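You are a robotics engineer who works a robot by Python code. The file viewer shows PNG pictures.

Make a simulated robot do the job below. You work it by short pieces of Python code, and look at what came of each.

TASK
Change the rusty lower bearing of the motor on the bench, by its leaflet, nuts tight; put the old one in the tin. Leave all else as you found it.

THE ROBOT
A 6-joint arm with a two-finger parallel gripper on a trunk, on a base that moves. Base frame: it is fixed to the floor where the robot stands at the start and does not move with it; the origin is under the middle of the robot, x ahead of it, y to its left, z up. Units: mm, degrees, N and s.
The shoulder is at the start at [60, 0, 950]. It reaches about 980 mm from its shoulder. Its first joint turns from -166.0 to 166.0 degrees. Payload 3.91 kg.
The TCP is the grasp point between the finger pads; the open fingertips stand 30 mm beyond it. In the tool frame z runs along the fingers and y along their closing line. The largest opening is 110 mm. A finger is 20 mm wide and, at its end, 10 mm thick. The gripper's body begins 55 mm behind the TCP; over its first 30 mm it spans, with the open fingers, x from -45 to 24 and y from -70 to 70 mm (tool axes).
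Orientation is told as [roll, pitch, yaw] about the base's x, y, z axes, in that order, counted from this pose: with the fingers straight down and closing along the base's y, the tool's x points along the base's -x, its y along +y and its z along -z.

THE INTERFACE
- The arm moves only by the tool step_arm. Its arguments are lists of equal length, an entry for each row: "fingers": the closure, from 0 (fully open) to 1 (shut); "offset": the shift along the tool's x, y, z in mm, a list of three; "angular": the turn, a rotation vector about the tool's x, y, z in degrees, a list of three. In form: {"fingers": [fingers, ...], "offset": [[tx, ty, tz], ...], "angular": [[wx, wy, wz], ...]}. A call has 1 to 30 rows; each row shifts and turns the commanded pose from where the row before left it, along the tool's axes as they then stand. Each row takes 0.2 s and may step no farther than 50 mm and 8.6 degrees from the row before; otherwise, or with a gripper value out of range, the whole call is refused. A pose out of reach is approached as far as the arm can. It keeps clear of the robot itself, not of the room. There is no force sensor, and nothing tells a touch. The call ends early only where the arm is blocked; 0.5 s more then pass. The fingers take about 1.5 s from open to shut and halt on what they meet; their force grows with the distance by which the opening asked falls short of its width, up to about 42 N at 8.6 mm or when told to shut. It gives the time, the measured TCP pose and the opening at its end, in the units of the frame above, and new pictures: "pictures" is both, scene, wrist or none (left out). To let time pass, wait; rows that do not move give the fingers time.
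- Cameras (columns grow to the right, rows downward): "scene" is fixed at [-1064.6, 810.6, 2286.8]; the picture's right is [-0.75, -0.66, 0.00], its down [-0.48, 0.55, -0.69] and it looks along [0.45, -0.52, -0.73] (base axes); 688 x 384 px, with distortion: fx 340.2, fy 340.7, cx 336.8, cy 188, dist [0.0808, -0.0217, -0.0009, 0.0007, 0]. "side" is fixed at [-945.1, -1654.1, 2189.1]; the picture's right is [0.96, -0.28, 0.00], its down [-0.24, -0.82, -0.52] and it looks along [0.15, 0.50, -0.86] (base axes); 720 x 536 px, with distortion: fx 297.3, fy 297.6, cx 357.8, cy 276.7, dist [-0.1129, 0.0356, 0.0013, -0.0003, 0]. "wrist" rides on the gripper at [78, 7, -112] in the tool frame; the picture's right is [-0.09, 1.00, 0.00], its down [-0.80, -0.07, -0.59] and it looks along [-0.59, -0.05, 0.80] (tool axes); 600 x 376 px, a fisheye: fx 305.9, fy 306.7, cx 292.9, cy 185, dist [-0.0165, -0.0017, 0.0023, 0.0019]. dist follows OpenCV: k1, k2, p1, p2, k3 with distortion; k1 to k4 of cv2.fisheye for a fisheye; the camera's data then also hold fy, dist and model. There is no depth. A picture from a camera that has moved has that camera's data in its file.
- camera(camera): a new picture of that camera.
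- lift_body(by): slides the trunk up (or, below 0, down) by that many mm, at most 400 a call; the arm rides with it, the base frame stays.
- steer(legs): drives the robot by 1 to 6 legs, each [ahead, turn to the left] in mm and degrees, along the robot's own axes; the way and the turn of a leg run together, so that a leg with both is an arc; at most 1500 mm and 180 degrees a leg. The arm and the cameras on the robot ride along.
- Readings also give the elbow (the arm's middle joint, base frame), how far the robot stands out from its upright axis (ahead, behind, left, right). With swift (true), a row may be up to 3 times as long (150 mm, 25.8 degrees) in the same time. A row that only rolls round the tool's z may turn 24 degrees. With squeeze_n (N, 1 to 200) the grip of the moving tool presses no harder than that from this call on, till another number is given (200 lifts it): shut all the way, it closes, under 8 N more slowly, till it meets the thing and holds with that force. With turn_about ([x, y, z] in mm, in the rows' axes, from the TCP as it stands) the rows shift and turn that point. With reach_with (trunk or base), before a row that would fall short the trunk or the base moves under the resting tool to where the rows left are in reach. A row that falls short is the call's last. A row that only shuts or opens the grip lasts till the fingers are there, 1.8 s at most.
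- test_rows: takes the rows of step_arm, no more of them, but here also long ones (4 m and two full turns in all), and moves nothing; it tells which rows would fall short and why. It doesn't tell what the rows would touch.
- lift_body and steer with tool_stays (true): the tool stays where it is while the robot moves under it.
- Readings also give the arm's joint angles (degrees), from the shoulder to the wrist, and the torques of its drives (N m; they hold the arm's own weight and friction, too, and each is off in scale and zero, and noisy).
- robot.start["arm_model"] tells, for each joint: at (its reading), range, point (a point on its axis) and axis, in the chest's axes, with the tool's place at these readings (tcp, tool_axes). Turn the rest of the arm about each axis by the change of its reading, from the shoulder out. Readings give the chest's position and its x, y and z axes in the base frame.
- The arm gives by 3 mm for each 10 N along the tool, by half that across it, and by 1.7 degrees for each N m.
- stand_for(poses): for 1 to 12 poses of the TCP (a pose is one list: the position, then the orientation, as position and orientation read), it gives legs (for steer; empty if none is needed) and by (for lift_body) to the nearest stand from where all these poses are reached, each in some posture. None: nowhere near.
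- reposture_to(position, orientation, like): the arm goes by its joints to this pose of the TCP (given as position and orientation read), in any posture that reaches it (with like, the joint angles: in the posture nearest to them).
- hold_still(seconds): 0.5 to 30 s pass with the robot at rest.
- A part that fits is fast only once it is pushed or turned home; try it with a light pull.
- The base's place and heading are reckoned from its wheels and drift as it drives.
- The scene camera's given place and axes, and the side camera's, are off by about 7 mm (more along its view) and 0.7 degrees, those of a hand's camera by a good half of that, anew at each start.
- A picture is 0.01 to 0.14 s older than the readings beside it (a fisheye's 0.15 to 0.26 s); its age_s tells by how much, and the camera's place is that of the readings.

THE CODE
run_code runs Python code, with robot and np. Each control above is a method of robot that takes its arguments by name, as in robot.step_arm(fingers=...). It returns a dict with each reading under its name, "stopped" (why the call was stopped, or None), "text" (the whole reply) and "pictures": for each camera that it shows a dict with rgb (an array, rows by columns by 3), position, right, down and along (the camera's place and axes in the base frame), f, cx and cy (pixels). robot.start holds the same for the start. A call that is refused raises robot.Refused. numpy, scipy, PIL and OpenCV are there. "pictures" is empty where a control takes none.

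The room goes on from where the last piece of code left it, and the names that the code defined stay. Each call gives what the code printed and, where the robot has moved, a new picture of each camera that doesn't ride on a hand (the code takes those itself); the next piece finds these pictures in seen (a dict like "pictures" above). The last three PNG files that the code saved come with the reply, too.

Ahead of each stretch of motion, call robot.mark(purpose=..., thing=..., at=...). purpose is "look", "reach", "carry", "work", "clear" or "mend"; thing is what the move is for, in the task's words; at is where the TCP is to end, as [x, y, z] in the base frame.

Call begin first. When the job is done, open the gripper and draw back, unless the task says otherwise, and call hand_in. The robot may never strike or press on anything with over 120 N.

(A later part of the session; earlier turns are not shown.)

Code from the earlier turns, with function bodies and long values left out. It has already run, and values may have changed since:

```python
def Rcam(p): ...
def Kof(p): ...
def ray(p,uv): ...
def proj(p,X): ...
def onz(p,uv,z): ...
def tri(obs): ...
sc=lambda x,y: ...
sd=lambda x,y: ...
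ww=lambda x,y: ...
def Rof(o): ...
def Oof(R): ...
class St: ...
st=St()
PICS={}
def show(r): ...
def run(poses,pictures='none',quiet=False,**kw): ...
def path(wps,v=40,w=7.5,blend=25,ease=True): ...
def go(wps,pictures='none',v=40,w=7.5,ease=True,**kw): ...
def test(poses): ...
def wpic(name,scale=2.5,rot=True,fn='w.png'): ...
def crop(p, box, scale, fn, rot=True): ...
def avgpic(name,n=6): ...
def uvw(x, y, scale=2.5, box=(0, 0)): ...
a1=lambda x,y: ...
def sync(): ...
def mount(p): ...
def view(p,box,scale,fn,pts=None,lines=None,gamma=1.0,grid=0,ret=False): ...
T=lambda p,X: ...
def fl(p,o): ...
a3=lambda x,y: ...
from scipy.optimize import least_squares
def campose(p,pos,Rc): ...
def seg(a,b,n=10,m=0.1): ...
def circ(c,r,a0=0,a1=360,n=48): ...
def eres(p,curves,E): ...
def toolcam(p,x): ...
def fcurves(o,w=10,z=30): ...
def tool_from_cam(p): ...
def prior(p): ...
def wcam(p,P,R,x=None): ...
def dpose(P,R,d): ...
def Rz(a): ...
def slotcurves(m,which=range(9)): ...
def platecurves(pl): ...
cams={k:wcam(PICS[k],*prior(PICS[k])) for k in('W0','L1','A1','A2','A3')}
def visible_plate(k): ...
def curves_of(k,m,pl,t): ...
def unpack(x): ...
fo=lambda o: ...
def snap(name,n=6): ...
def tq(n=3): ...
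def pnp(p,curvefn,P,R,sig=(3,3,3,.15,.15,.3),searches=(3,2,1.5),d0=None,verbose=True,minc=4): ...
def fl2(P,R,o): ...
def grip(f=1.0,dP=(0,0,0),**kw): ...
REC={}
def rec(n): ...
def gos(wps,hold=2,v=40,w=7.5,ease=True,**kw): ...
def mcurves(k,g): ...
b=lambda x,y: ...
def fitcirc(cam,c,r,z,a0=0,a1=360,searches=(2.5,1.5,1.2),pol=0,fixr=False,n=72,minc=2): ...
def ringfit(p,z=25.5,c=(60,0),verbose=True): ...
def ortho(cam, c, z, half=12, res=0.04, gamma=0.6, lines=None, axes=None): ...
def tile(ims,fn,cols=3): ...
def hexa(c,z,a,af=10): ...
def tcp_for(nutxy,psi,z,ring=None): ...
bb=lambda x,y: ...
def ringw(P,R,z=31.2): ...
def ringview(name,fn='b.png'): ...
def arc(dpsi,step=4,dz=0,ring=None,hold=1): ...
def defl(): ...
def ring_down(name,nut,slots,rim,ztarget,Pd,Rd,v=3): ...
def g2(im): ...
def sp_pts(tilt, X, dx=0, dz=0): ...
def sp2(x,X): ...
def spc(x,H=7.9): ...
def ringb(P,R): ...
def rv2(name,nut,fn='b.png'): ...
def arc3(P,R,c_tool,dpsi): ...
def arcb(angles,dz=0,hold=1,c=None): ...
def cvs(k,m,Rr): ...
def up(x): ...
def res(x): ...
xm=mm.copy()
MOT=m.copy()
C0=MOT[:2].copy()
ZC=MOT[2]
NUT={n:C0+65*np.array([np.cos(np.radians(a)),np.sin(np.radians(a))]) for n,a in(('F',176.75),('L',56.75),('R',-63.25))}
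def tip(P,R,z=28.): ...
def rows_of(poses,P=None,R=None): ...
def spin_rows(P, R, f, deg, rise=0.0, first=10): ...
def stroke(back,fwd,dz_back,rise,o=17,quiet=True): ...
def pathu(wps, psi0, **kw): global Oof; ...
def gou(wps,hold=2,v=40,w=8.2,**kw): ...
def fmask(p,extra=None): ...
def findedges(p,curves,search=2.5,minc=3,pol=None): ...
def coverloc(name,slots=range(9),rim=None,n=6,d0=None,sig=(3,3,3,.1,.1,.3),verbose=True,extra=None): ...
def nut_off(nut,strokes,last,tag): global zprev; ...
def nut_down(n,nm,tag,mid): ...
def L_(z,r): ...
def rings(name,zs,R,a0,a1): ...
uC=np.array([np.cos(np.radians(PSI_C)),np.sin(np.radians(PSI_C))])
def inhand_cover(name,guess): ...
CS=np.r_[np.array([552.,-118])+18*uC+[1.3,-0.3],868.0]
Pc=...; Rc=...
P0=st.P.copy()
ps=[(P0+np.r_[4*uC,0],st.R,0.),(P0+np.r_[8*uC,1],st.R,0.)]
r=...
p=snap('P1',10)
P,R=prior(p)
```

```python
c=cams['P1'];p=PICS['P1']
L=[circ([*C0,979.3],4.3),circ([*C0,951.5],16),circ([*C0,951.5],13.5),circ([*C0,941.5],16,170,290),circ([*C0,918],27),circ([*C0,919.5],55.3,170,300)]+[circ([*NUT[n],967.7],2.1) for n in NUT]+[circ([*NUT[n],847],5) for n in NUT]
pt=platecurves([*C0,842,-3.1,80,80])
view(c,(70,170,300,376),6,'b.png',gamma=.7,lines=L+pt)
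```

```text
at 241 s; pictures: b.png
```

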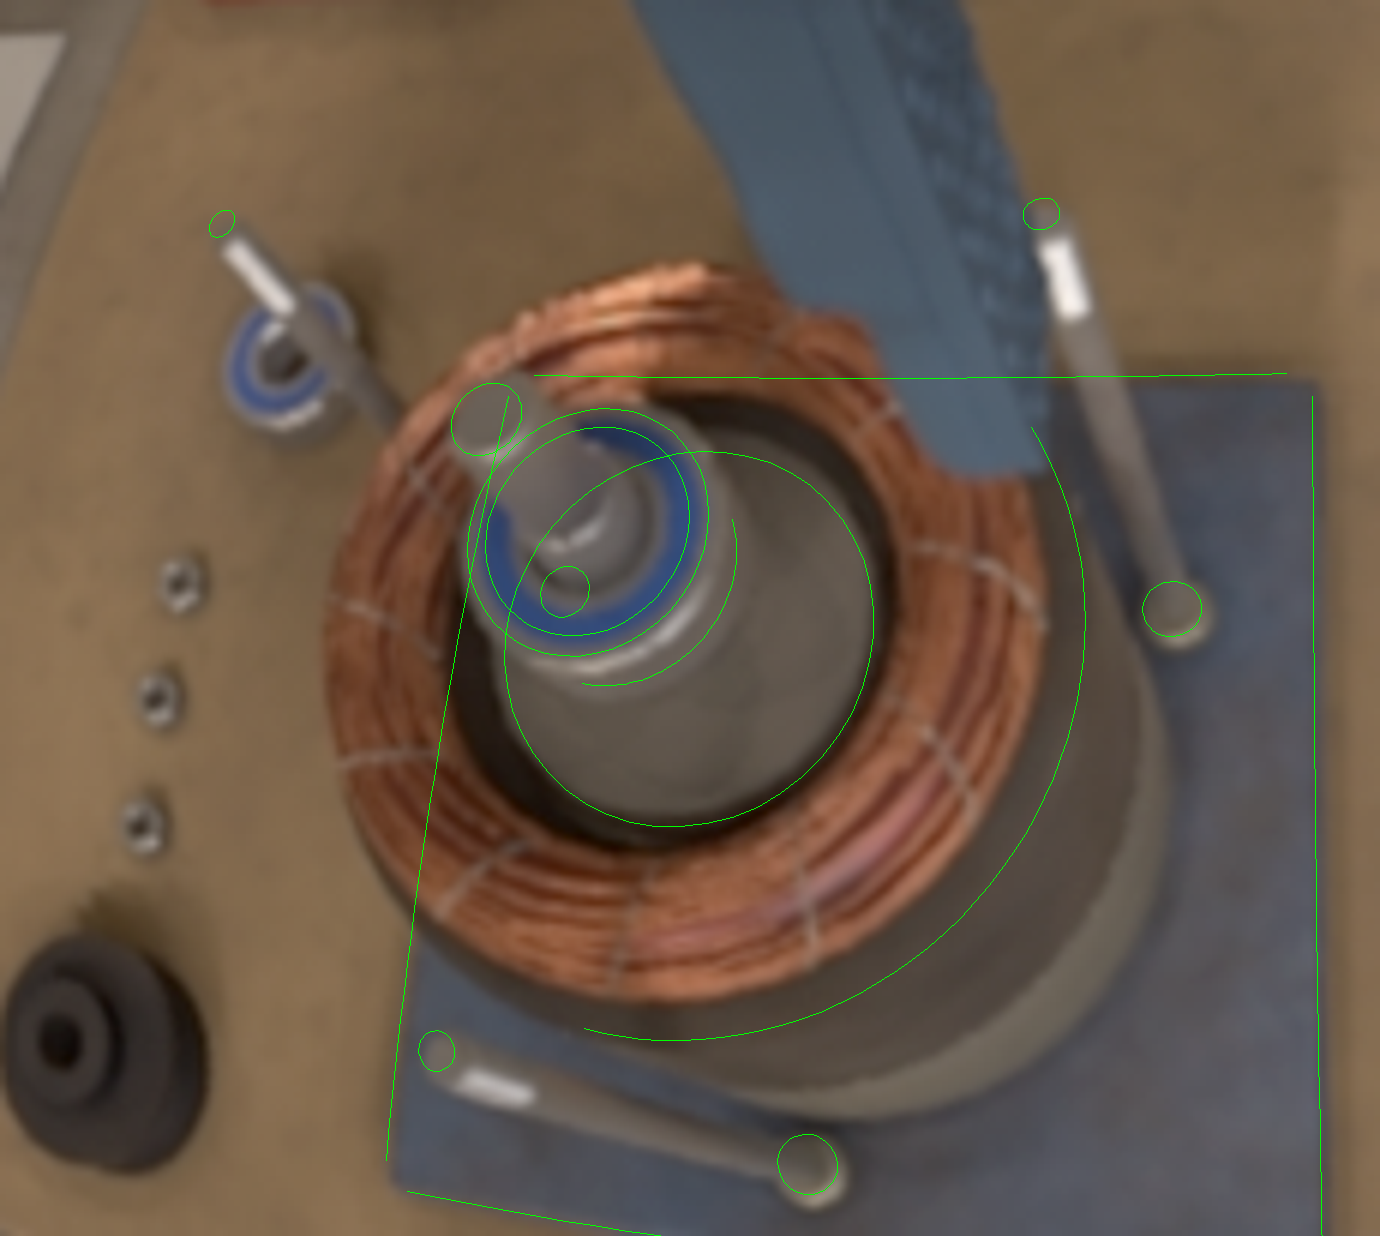

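```python
OFFC=np.array([-1.3,0.5,0.5])
Pt=np.r_[C0,985]-OFFC
robot.mark(purpose='reach',thing='upper bearing',at=[float(v) for v in Pt-[0,0,12]])
r=gou([(Pt+[0,-4,36],None,fo(54),30),(Pt,None,fo(48),14)])
p=snap('P2',10);P,R=prior(p);c=cams['P2']=wcam(p,P,R);print(P)
view(c,(180,140,440,376),5,'b.png',gamma=.7,lines=L+pt)
```

```text
t 243.1 pos [577.9, 128.1, 983.1] ori [-0.1, -0.1, 0.2] open 48.7 stopped None
  cmd [580.62 128.64 984.5 ] [0. 0. 0.]  q [-18.1, 5.5, 0.0, 114.9, -0.1, 59.6, 18.1]  tq [0.88, -14.3, 0.06, -8.49, 0.06, -0.04, 0.01] chest [125.7, 0.6, 950.6]
[578.4  128.49 983.39]
at 243 s; pictures: scene, side, b.png
```

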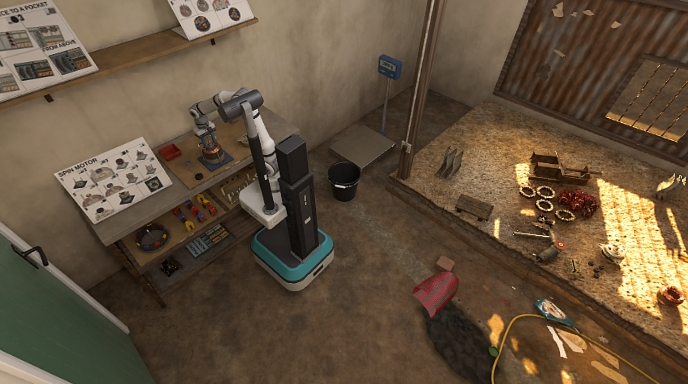

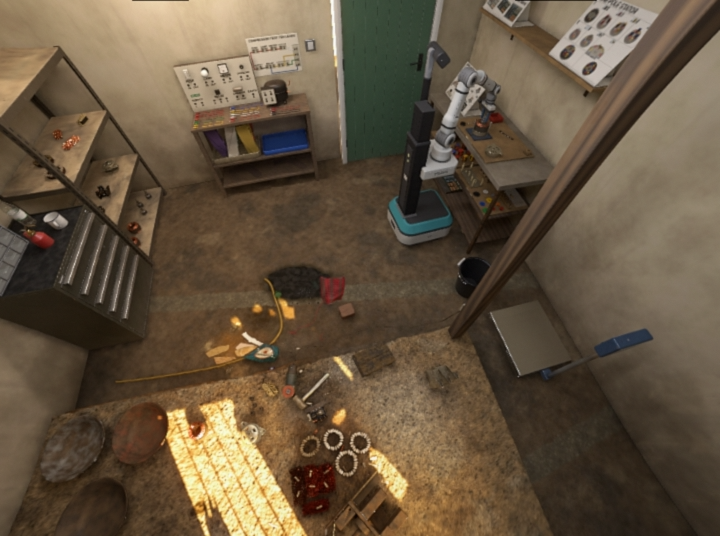

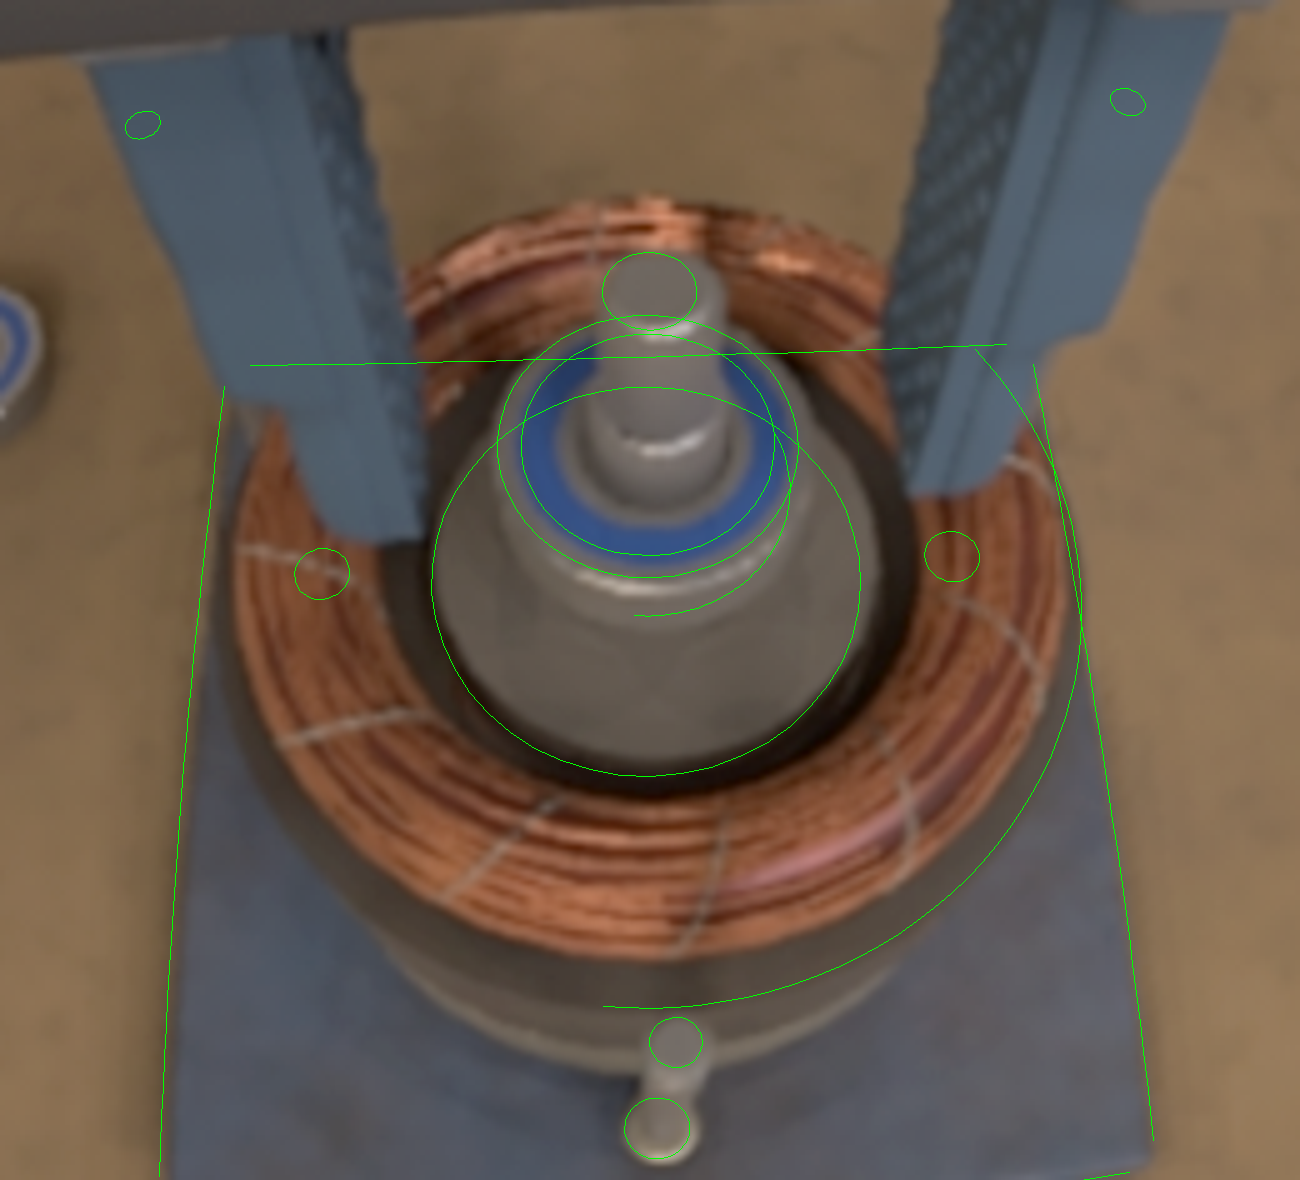

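```python
def bluecam(c):
    q=dict(c);a=c['rgb'].astype(float);bm=np.clip((a[...,2]-a[...,0])*2+100,0,255);q['rgb']=np.stack([bm]*3,-1);q.pop('_f',None);return q
b1,b2=bluecam(cams['P1']),bluecam(cams['P2'])
def sc_(x,k): 
    a=(150,400) if k==0 else (50,310)
    return [circ(x[:3],x[3],*a,40),circ(x[:3],x[4],*((150,350) if k==0 else (70,290)),40)]
x=np.r_[C0+[-.5,-.9],951.5,14.2,10.]
for sr in(2.5,1.5,1.2):
    E=[findedges(b,sc_(x,k),search=sr) for k,b in enumerate((b1,b2))]
    f=least_squares(lambda x:np.concatenate([eres(b,sc_(x,k),E[k]) for k,b in enumerate((b1,b2))])/.3,x,loss='soft_l1');x=f.x;print(x,np.std(f.fun)*.3)
view(cams['P2'],(260,180,360,280),10,'b.png',gamma=.7,lines=sc_(x,1)+[circ(x[:3],16.3),circ(x[:3]-[0,0,10],16.3,120,240)])
print(Rof(PICS['P2']['ori']).T@(x[:3]-prior(PICS['P2'])[0]))
```

```text
[579.17 128.57 951.71  14.61  10.38] 0.22078981917956672
[579.19 128.57 951.72  14.62  10.41] 0.16747985738635618
[579.19 128.57 951.71  14.62  10.4 ] 0.17231490590814927
[-0.73  0.13 31.68]
at 243 s; pictures: b.png
```

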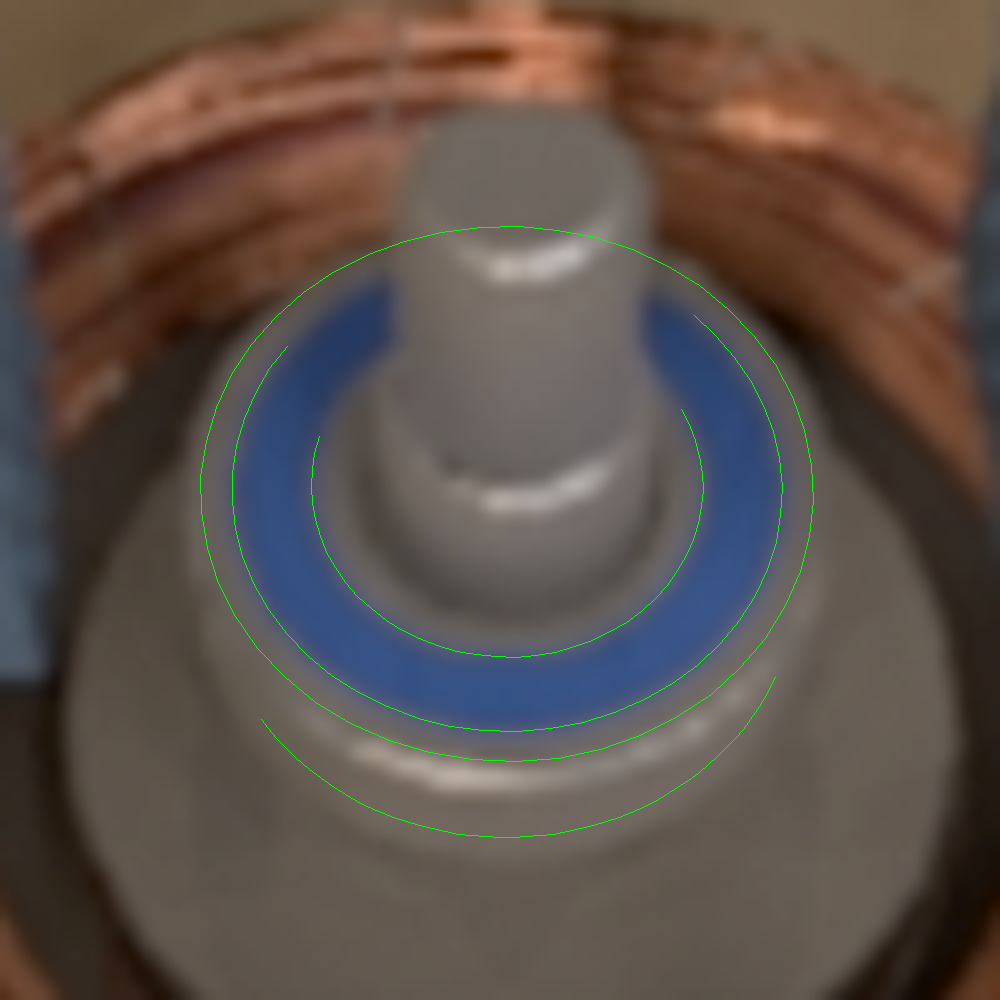

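```python
SEAL=(14.62,10.4)
def bearing_tool(p,guess,arcs=((-130,130),(-110,110)),free_z=True,verbose=True,zsig=None):
    # centre of the seal's plane in the tool frame
    b=bluecam(toolcam(p,xm)); b.pop('mask',None)
    cf=lambda x:[circ(x,SEAL[0],*arcs[0],40),circ(x,SEAL[1],*arcs[1],40)]
    x=np.array(guess,float)
    for sr in(3.5,2,1.2):
        E=findedges(b,cf(x),search=sr,minc=8)
        f=least_squares(lambda x:np.r_[eres(b,cf(x),E)/.3,(x[2]-guess[2])/(zsig or 100)],x,loss='soft_l1');x=f.x
    if verbose: print('bearing in tool',x,'rms',round(np.std(f.fun)*.3,2),len(f.fun))
    return x
xb=bearing_tool(PICS['P2'],[-.7,.1,31.7])
r=gou([(st.P+[0.7,0.1,-11.6],None,fo(44),7)],hold=0,quiet=True)
r=run([(st.P,st.R,1.0)]*2)
p=snap('P3',8);xb=bearing_tool(p,[0,0,20]);rec('ub_on')
robot.mark(purpose='work',thing='upper bearing',at=[float(v) for v in st.P+[0,0,50]])
r=gou([(st.P+[0,0,10],None,1,4),(st.P+[0,0,50],None,1,10)])
p=snap('P4',8);xb=bearing_tool(p,xb,arcs=((0,360),(0,360)))
view(p,(180,140,440,376),5,'b.png',gamma=.7)
```

```text
bearing in tool [-0.92  0.11 32.09] rms 0.12 81
t 245.0 pos [578.4, 128.6, 971.7] ori [-0.1, -0.1, 0.2] open 33.5 stopped None
  cmd [581.32 128.74 972.9 ] [0. 0. 0.]  q [-18.2, 6.4, 0.0, 115.8, -0.1, 57.9, 18.1]  tq [0.06, -14.32, -0.21, -8.5, 0.09, 0.01, 0.08] chest [125.7, 0.6, 950.7]
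bearing in tool [ 0.24 -0.22 20.07] rms 0.15 81
t 247.1 pos [579.9, 128.4, 1022.7] ori [-0.1, -0.1, 0.2] open 33.5 stopped None
  cmd [ 581.32  128.74 1022.9 ] [0. 0. 0.]  q [-18.0, 3.7, 0.0, 110.7, 0.0, 65.7, 18.0]  tq [0.05, -13.92, -0.25, -9.0, 0.01, -0.05, 0.04] chest [125.8, 0.6, 950.6]
bearing in tool [ 0.36 -0.23 19.86] rms 0.15 81
at 247 s; pictures: scene, side, b.png
```

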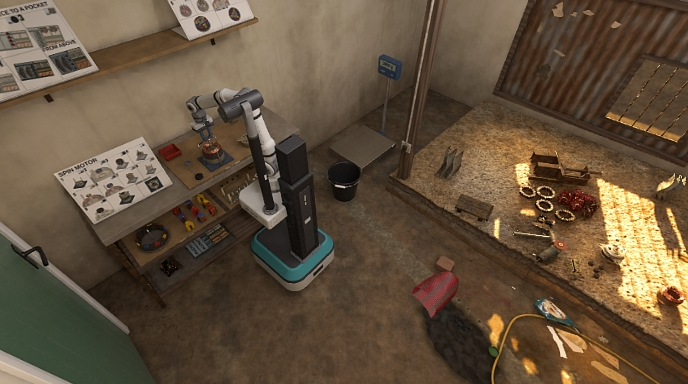

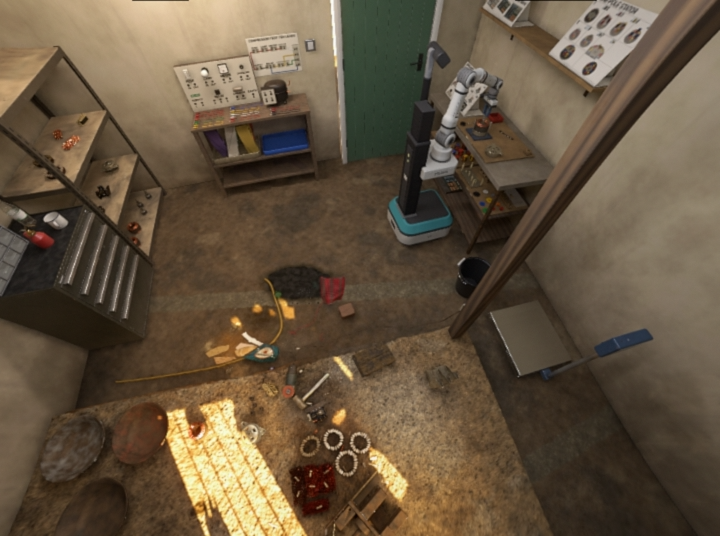

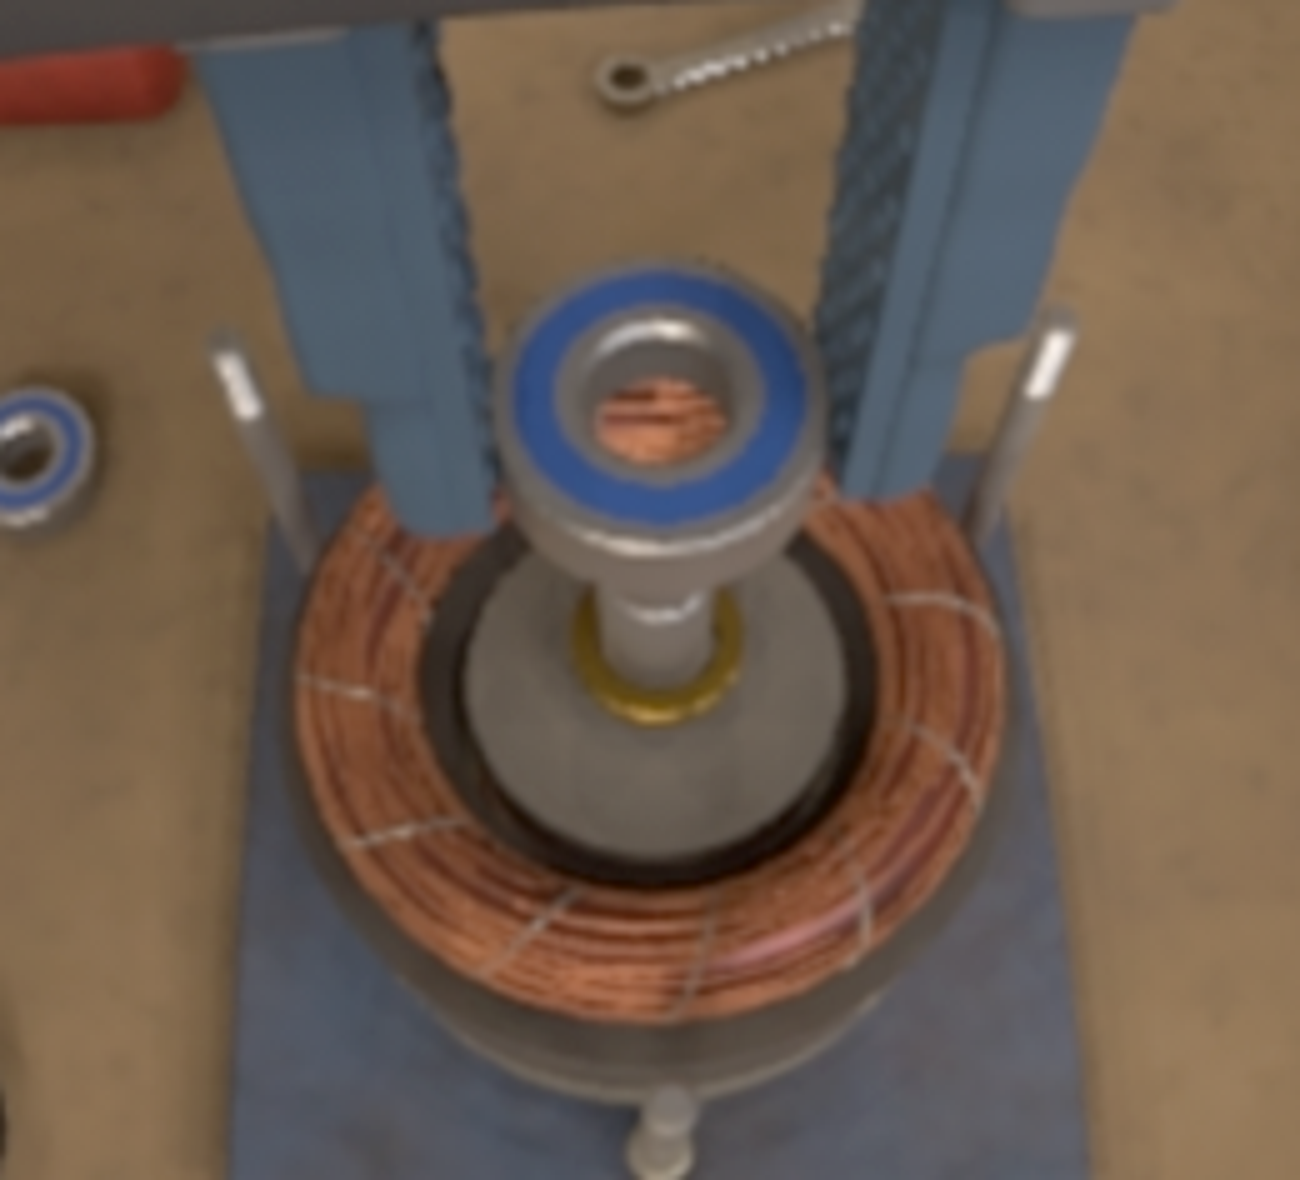

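```python
UB=np.array([517.,-8,862.3])
robot.mark(purpose='carry',thing='upper bearing',at=UB.tolist())
r=gou([([528,15,1020],None,1),(UB+[0,0,70],None,1),(UB+[0,0,12],None,1,28),(UB,None,1,6)],hold=1)
robot.mark(purpose='clear',thing='upper bearing',at=(UB+[0,0,40]).tolist())
r=grip(fo(46)); p=snap('P5',6);xb5=bearing_tool(p,[.3,-.2,20],arcs=((0,360),(0,360)));rec('ub_down')
Pt=REC['ub_on']['P']+[0,0,4]
robot.mark(purpose='reach',thing='washer',at=[float(v) for v in Pt-[0,0,9]])
r=gou([(UB+[0,0,30],None,fo(46),20),([525,5,1000],None,fo(42)),([575,115,1028],None,fo(36)),(Pt+[0,0,40],None,fo(36)),(Pt,None,fo(36),14)])
p=snap('Q1',10);P,R=prior(p);c=cams['Q1']=wcam(p,P,R);print(P)
view(c,(250,170,370,290),9,'b.png',gamma=.7,lines=[circ([*C0,940.7],11.5),circ([*C0,940.7],7.7)])
```

```text
t 249.7 pos [516.2, -7.1, 863.3] ori [0.0, -0.1, 0.2] open 33.5 stopped None
  cmd [517.   -8.  862.3] [0. 0. 0.]  q [1.2, 6.3, 0.0, 137.3, -0.1, 36.5, -1.2]  tq [0.56, -11.34, -0.21, -6.62, 0.15, 0.13, 0.0] chest [125.7, 0.6, 950.7]
t 250.5 pos [516.0, -6.4, 862.1] ori [0.0, -0.1, 0.2] open 45.7 stopped None
  cmd [517.   -8.  862.3] [0. 0. 0.]  q [1.3, 6.4, 0.0, 137.3, 0.0, 36.3, -1.3]  tq [-0.06, -12.78, -0.16, -6.03, -0.05, 0.04, 0.07] chest [125.7, 0.6, 950.6]
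bearing in tool [ 0.36 -0.24 19.03] rms 0.09 81
t 253.4 pos [581.0, 128.3, 976.7] ori [0.0, 0.0, 0.0] open 36.5 stopped None
  cmd [581.32 128.74 976.9 ] [0. 0. 0.]  q [-17.9, 6.2, 0.0, 115.4, 0.1, 58.4, 17.9]  tq [0.27, -15.01, -0.13, -8.78, 0.01, 0.04, 0.04] chest [125.7, 0.6, 950.6]
[580.71 128.4  976.56]
at 253 s; pictures: scene, side, b.png
```

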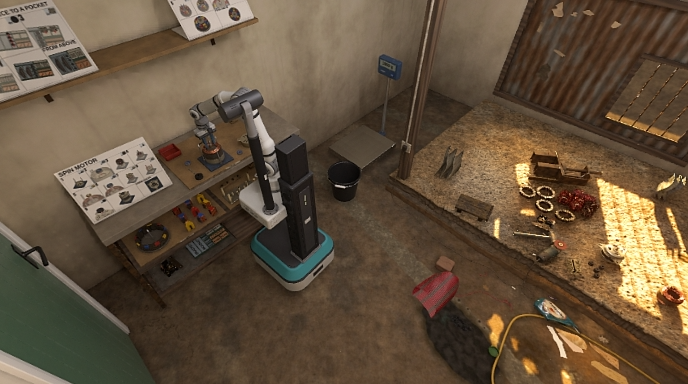

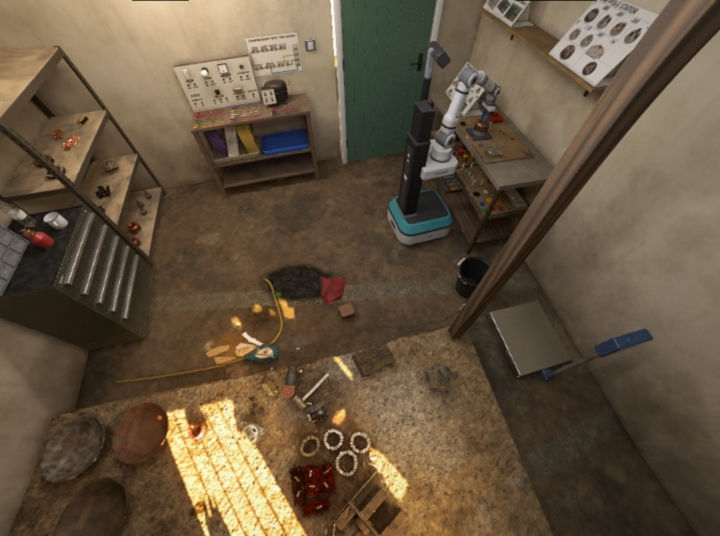

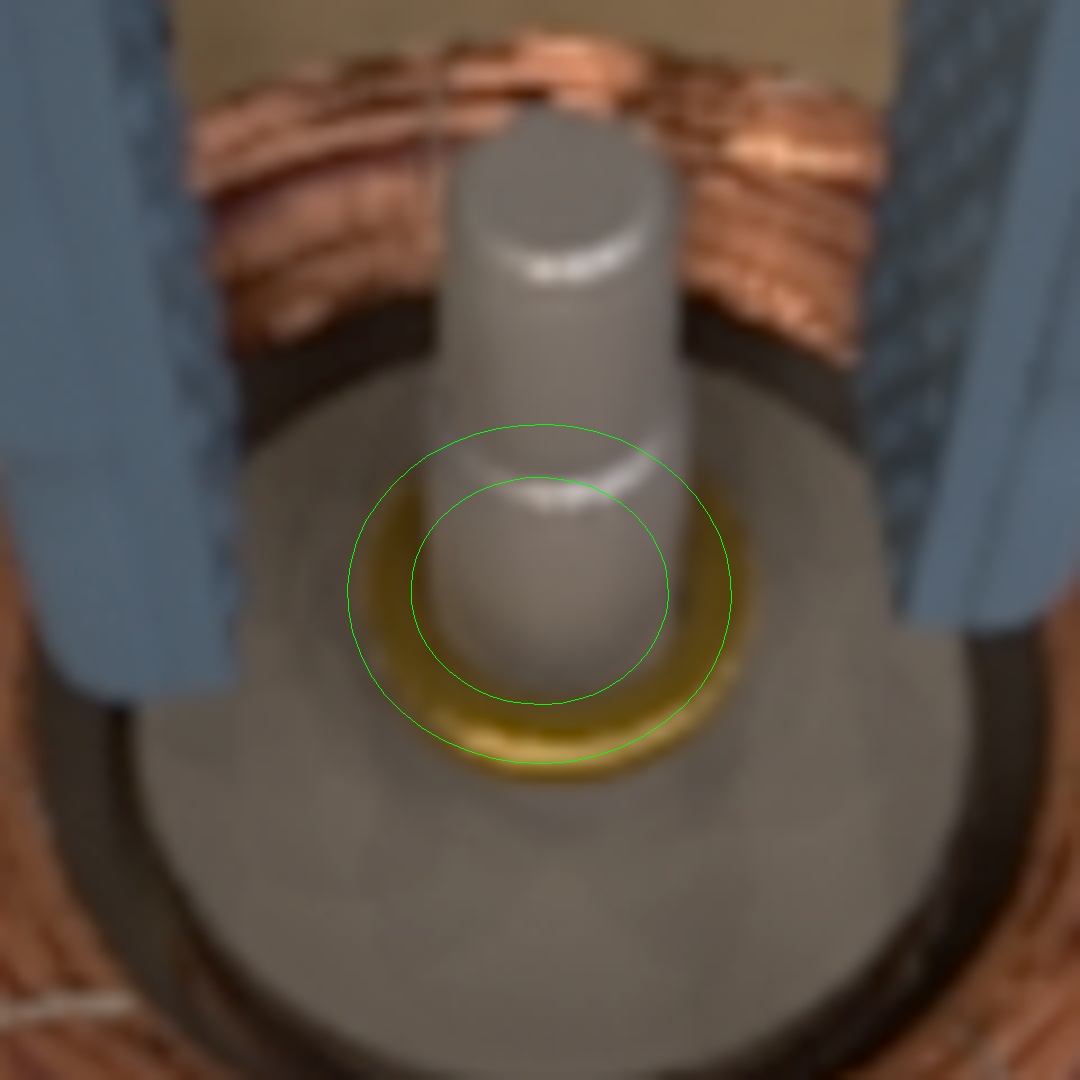

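```python
def yellowcam(c):
    q=dict(c);a=c['rgb'].astype(float);bm=np.clip((a[...,1]-a[...,2])/(a.sum(-1)+30)*600+20,0,255);q['rgb']=np.stack([bm]*3,-1);q.pop('_f',None);q.pop('mask',None);return q
def washer_tool(p,guess,arcs=((-110,110),(-90,90)),ri=7.9):
    b=yellowcam(toolcam(p,xm))
    cf=lambda x:[circ([x[0],x[1],guess[2]],x[2],*arcs[0],30),circ([x[0],x[1],guess[2]],x[3],*arcs[1],30)]
    x=np.array([guess[0],guess[1],11.7,ri])
    for sr in(3,2,1.2):
        E=findedges(b,cf(x),search=sr,minc=4)
        f=least_squares(lambda x:eres(b,cf(x),E)/.3,x,loss='soft_l1');x=f.x
    print('washer',x,round(np.std(f.fun)*.3,2));return x
xw=washer_tool(PICS['Q1'],[1,-.2,36.2])
r=gou([(st.P+[-0.6,0,-9.4],None,fo(32),6)],hold=0,quiet=True)
r=run([(st.P,st.R,1.0)]*2);rec('w_on')
p=snap('Q2',8);xw=washer_tool(p,[0.3,-.2,26.8])
robot.mark(purpose='work',thing='washer',at=[float(v) for v in st.P+[0,0,54]])
if 20.5<r['opening']<24:
    r=gou([(st.P+[0,0,12],None,1,5),(st.P+[0,0,54],None,1,10)])
p=snap('Q3',8)
tile([view(PICS[k],(260,170,360,290),7,None,gamma=.7,ret=True) for k in('Q2','Q3')],'b.png')
```

```text
washer [ 2.13 -0.56 11.81  6.96] 0.52
t 255.6 pos [578.5, 129.0, 969.0] ori [0.0, 0.0, 0.0] open 22.5 stopped None
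  cmd [580.72 128.74 967.5 ] [0. 0. 0.]  q [-18.0, 6.6, 0.0, 116.3, 0.1, 57.1, 17.9]  tq [0.16, -14.33, -0.25, -8.61, 0.01, 0.06, 0.02] chest [125.7, 0.6, 950.6]
washer [ 1.58 -0.31 11.65  6.89] 0.48
t 257.7 pos [579.0, 128.9, 1021.9] ori [0.0, 0.1, 0.0] open 22.5 stopped None
  cmd [ 580.72  128.74 1021.5 ] [0. 0. 0.]  q [-18.0, 3.7, 0.0, 111.0, 0.1, 65.4, 17.9]  tq [0.16, -14.01, -0.12, -9.09, 0.06, -0.08, 0.03] chest [125.7, 0.6, 950.6]
at 258 s; pictures: scene, side, b.png
```

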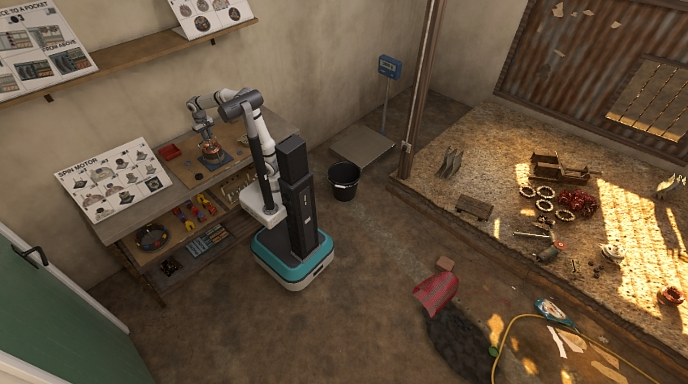

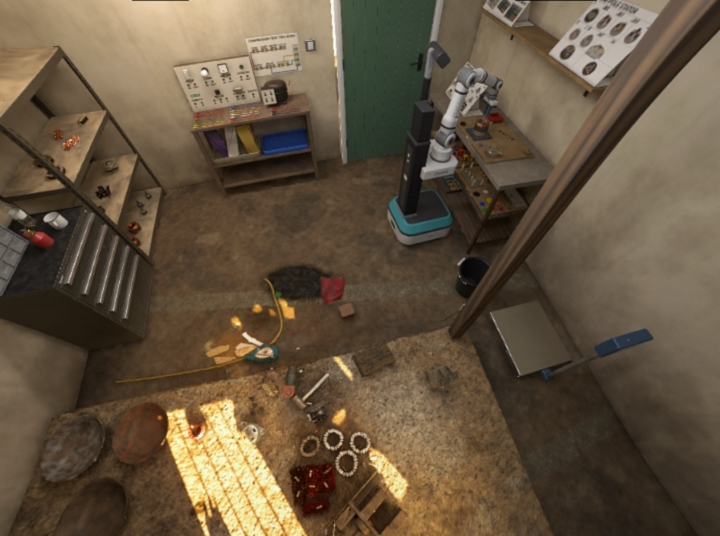

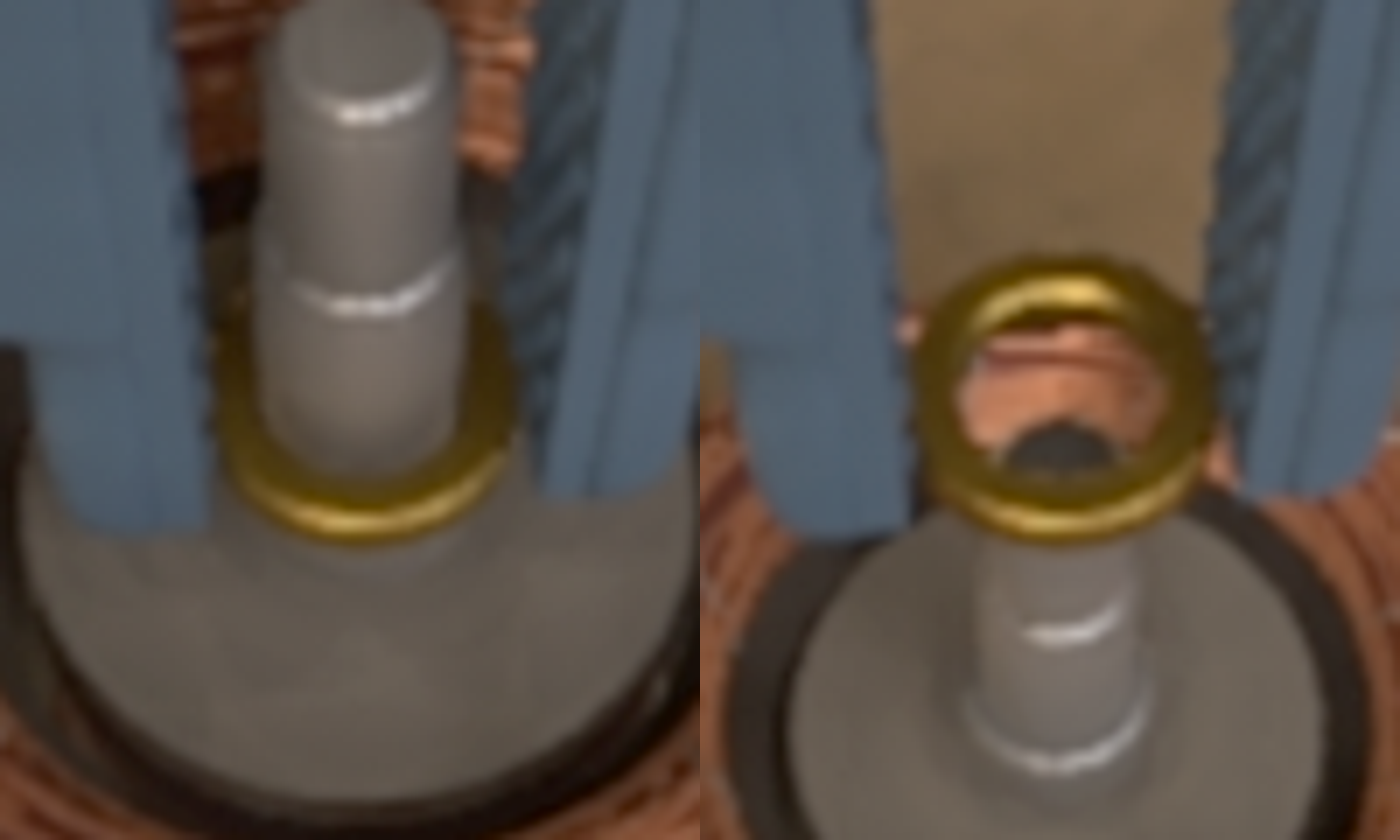

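```python
WS=np.array([562.,-12,861.6])
robot.mark(purpose='carry',thing='washer',at=WS.tolist())
r=gou([([564,10,1020],None,1),(WS+[0,0,70],None,1),(WS+[0,0,12],None,1,28),(WS,None,1,6)],hold=2)
p=snap('Q4',4)
robot.mark(purpose='clear',thing='washer',at=(WS+[0,0,40]).tolist())
r=run([(st.P,st.R,fo(33))]*2); p=snap('Q5',6);rec('w_down')
Pt=REC['ub_on']['P']+[-0.3,0,-2.6]
robot.mark(purpose='reach',thing='rotor',at=[float(v) for v in Pt])
r=gou([(WS+[0,0,30],None,fo(33),20),([564,5,1000],None,fo(33)),([578,115,1028],None,fo(30)),(Pt+[0,0,46],None,fo(30)),(Pt,None,fo(28),14)])
p=snap('R1',10);P,R=prior(p);c=cams['R1']=wcam(p,P,R);print(P)
tile([view(PICS[k],(260,190,360,290),5,None,gamma=.7,ret=True) for k in('Q4','Q5')],'a.png')
view(c,(230,150,390,310),7,'b.png',gamma=.7,lines=[circ([*C0,979.3],5),circ([*C0,958],7.2,90,270),circ([*C0,937.7],9.5,90,270),circ([*C0,921],27)])
```

```text
t 260.4 pos [560.2, -11.2, 862.3] ori [0.0, 0.0, 0.0] open 22.5 stopped None
  cmd [562.  -12.  861.6] [0. 0. 0.]  q [1.8, 11.5, 0.0, 130.1, 0.1, 38.4, -1.9]  tq [-0.13, -14.21, -0.12, -5.6, 0.19, 0.08, 0.02] chest [125.6, 0.6, 950.7]
t 261.2 pos [560.8, -10.7, 862.0] ori [-0.1, 0.0, 0.0] open 32.7 stopped None
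  cmd [562.  -12.  861.6] [0. 0. 0.]  q [1.8, 11.6, 0.0, 130.1, 0.1, 38.3, -1.8]  tq [0.4, -14.56, -0.13, -6.3, -0.01, -0.02, 0.02] chest [125.7, 0.6, 950.6]
t 264.3 pos [579.8, 129.6, 970.2] ori [0.1, 0.0, -0.1] open 27.8 stopped None
  cmd [581.02 128.74 970.3 ] [0. 0. 0.]  q [-17.9, 6.5, 0.0, 116.2, 0.2, 57.2, 17.9]  tq [0.57, -14.9, -0.34, -8.3, 0.07, -0.03, 0.02] chest [125.7, 0.6, 950.6]
[579.6  128.94 969.98]
at 264 s; pictures: scene, side, a.png, b.png
```

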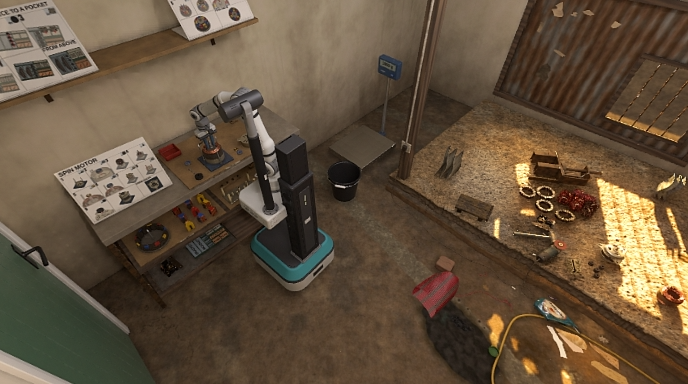

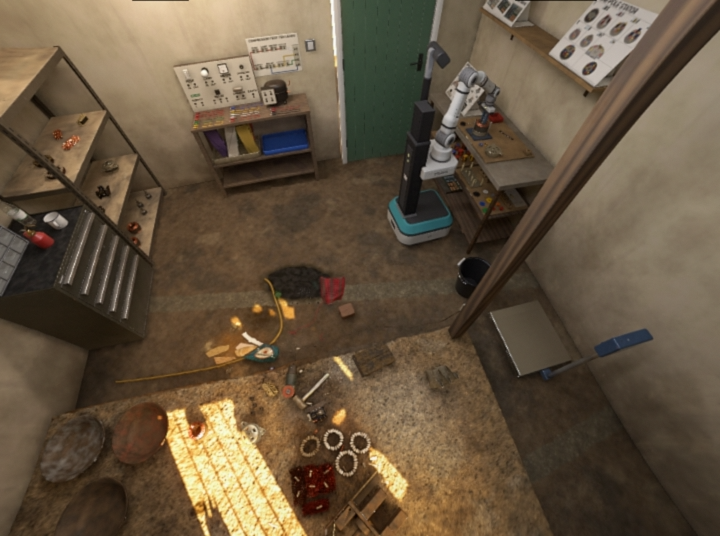

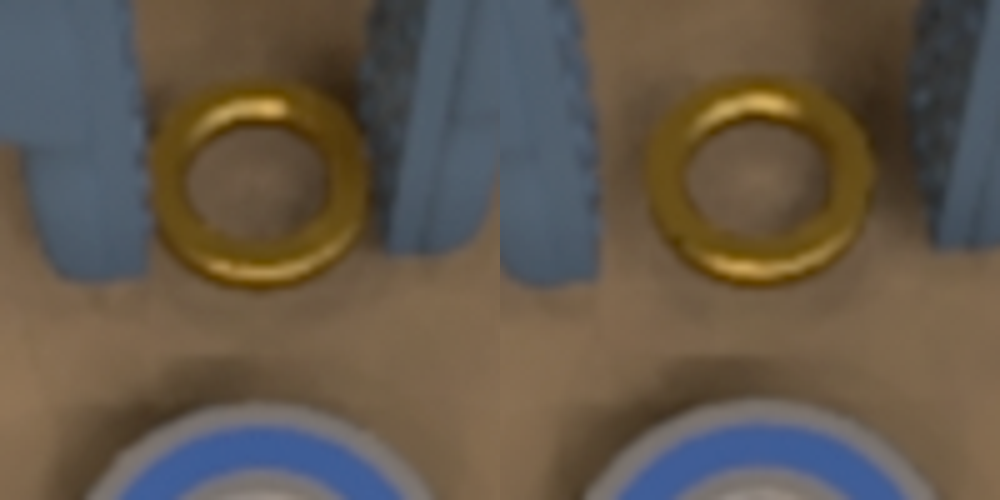

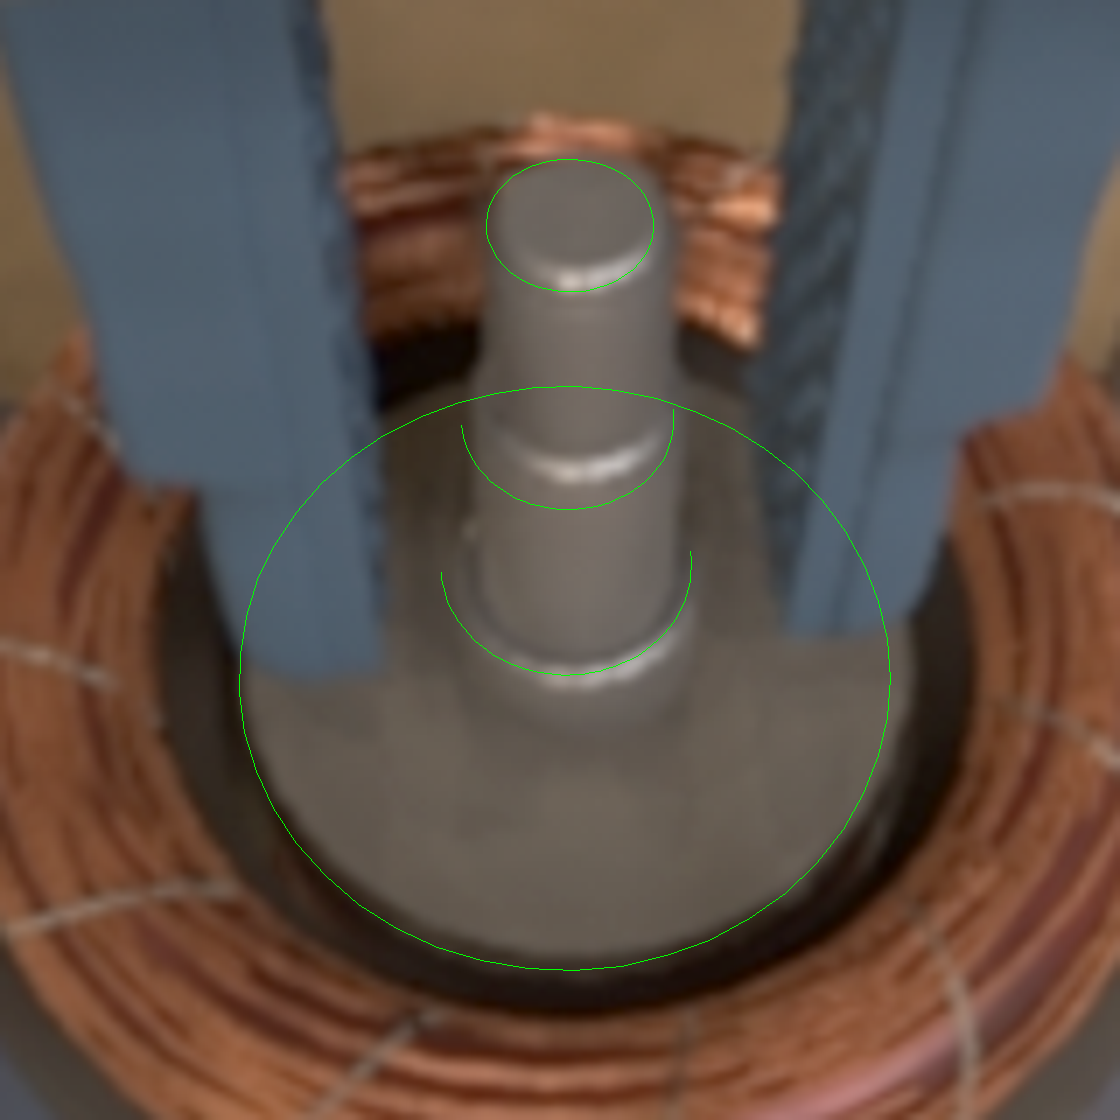

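```python
for k in('D1','D2','D3','D4'):
    cams[k]=wcam(PICS[k],*pnp(PICS[k],slotcurves(MOT,[6,7,8])+[circ([*C0,ZC-.5],55.38,200,275,30)],*prior(PICS[k]),sig=(2,2,2,.1,.1,.15),verbose=False))
cams['A1']=wcam(PICS['A1'],*prior(PICS['A1']));cams['A2']=wcam(PICS['A2'],*prior(PICS['A2']))
X,e=tri([(cams['D1'],uvw(127,300,2.5,(0,130))),(cams['A1'],uvw(487,392,14,(470,110)))]);print(X,e)
ims=[]
for k in('D1','D4','H1','O1'):
    uv=proj(cams[k],X); x0,y0=int(599-uv[0]),int(375-uv[1]); print(k,x0,y0)
    ims.append(view(cams[k],(x0-25,y0-25,x0+45,y0+45),9,None,gamma=.7,ret=True))
tile(ims,'a.png',2)
r=grip(1.0,(-0.2,-0.4,0));r=run([(st.P,st.R,1.0)],quiet=True);rec('rotor_on');p=snap('R2',8)
robot.mark(purpose='work',thing='rotor',at=[float(v) for v in st.P+[0,0,150]])
r=gou([(st.P+[0,0,12],None,1,4)],hold=3);p=snap('R3',8)
tile([view(PICS[k],(240,150,380,310),5,None,gamma=.7,ret=True) for k in('R2','R3')],'b.png')
```

```text
[ 843.5  -218.74  830.73] [array([0.5, 3.1]), array([ 1.8, -0.2])]
D1 50 246
D4 72 193
H1 54 218
O1 243 66
t 265.2 pos [580.0, 129.7, 970.1] ori [0.0, 0.0, -0.1] open 14.2 stopped None
  cmd [580.82 128.34 970.3 ] [0. 0. 0.]  q [-17.9, 6.5, 0.0, 116.2, 0.1, 57.2, 17.9]  tq [0.12, -14.3, -0.37, -8.55, -0.08, 0.09, 0.09] chest [125.7, 0.6, 950.6]
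t 267.2 pos [579.8, 128.0, 982.6] ori [0.1, 0.0, -0.1] open 14.1 stopped None
  cmd [580.82 128.34 982.3 ] [0. 0. 0.]  q [-17.9, 5.7, 0.0, 115.0, 0.2, 59.2, 17.8]  tq [0.17, -18.26, -0.2, -11.34, 0.07, -0.02, 0.07] chest [126.1, 0.7, 950.6]
at 267 s; pictures: scene, side, a.png, b.png
```

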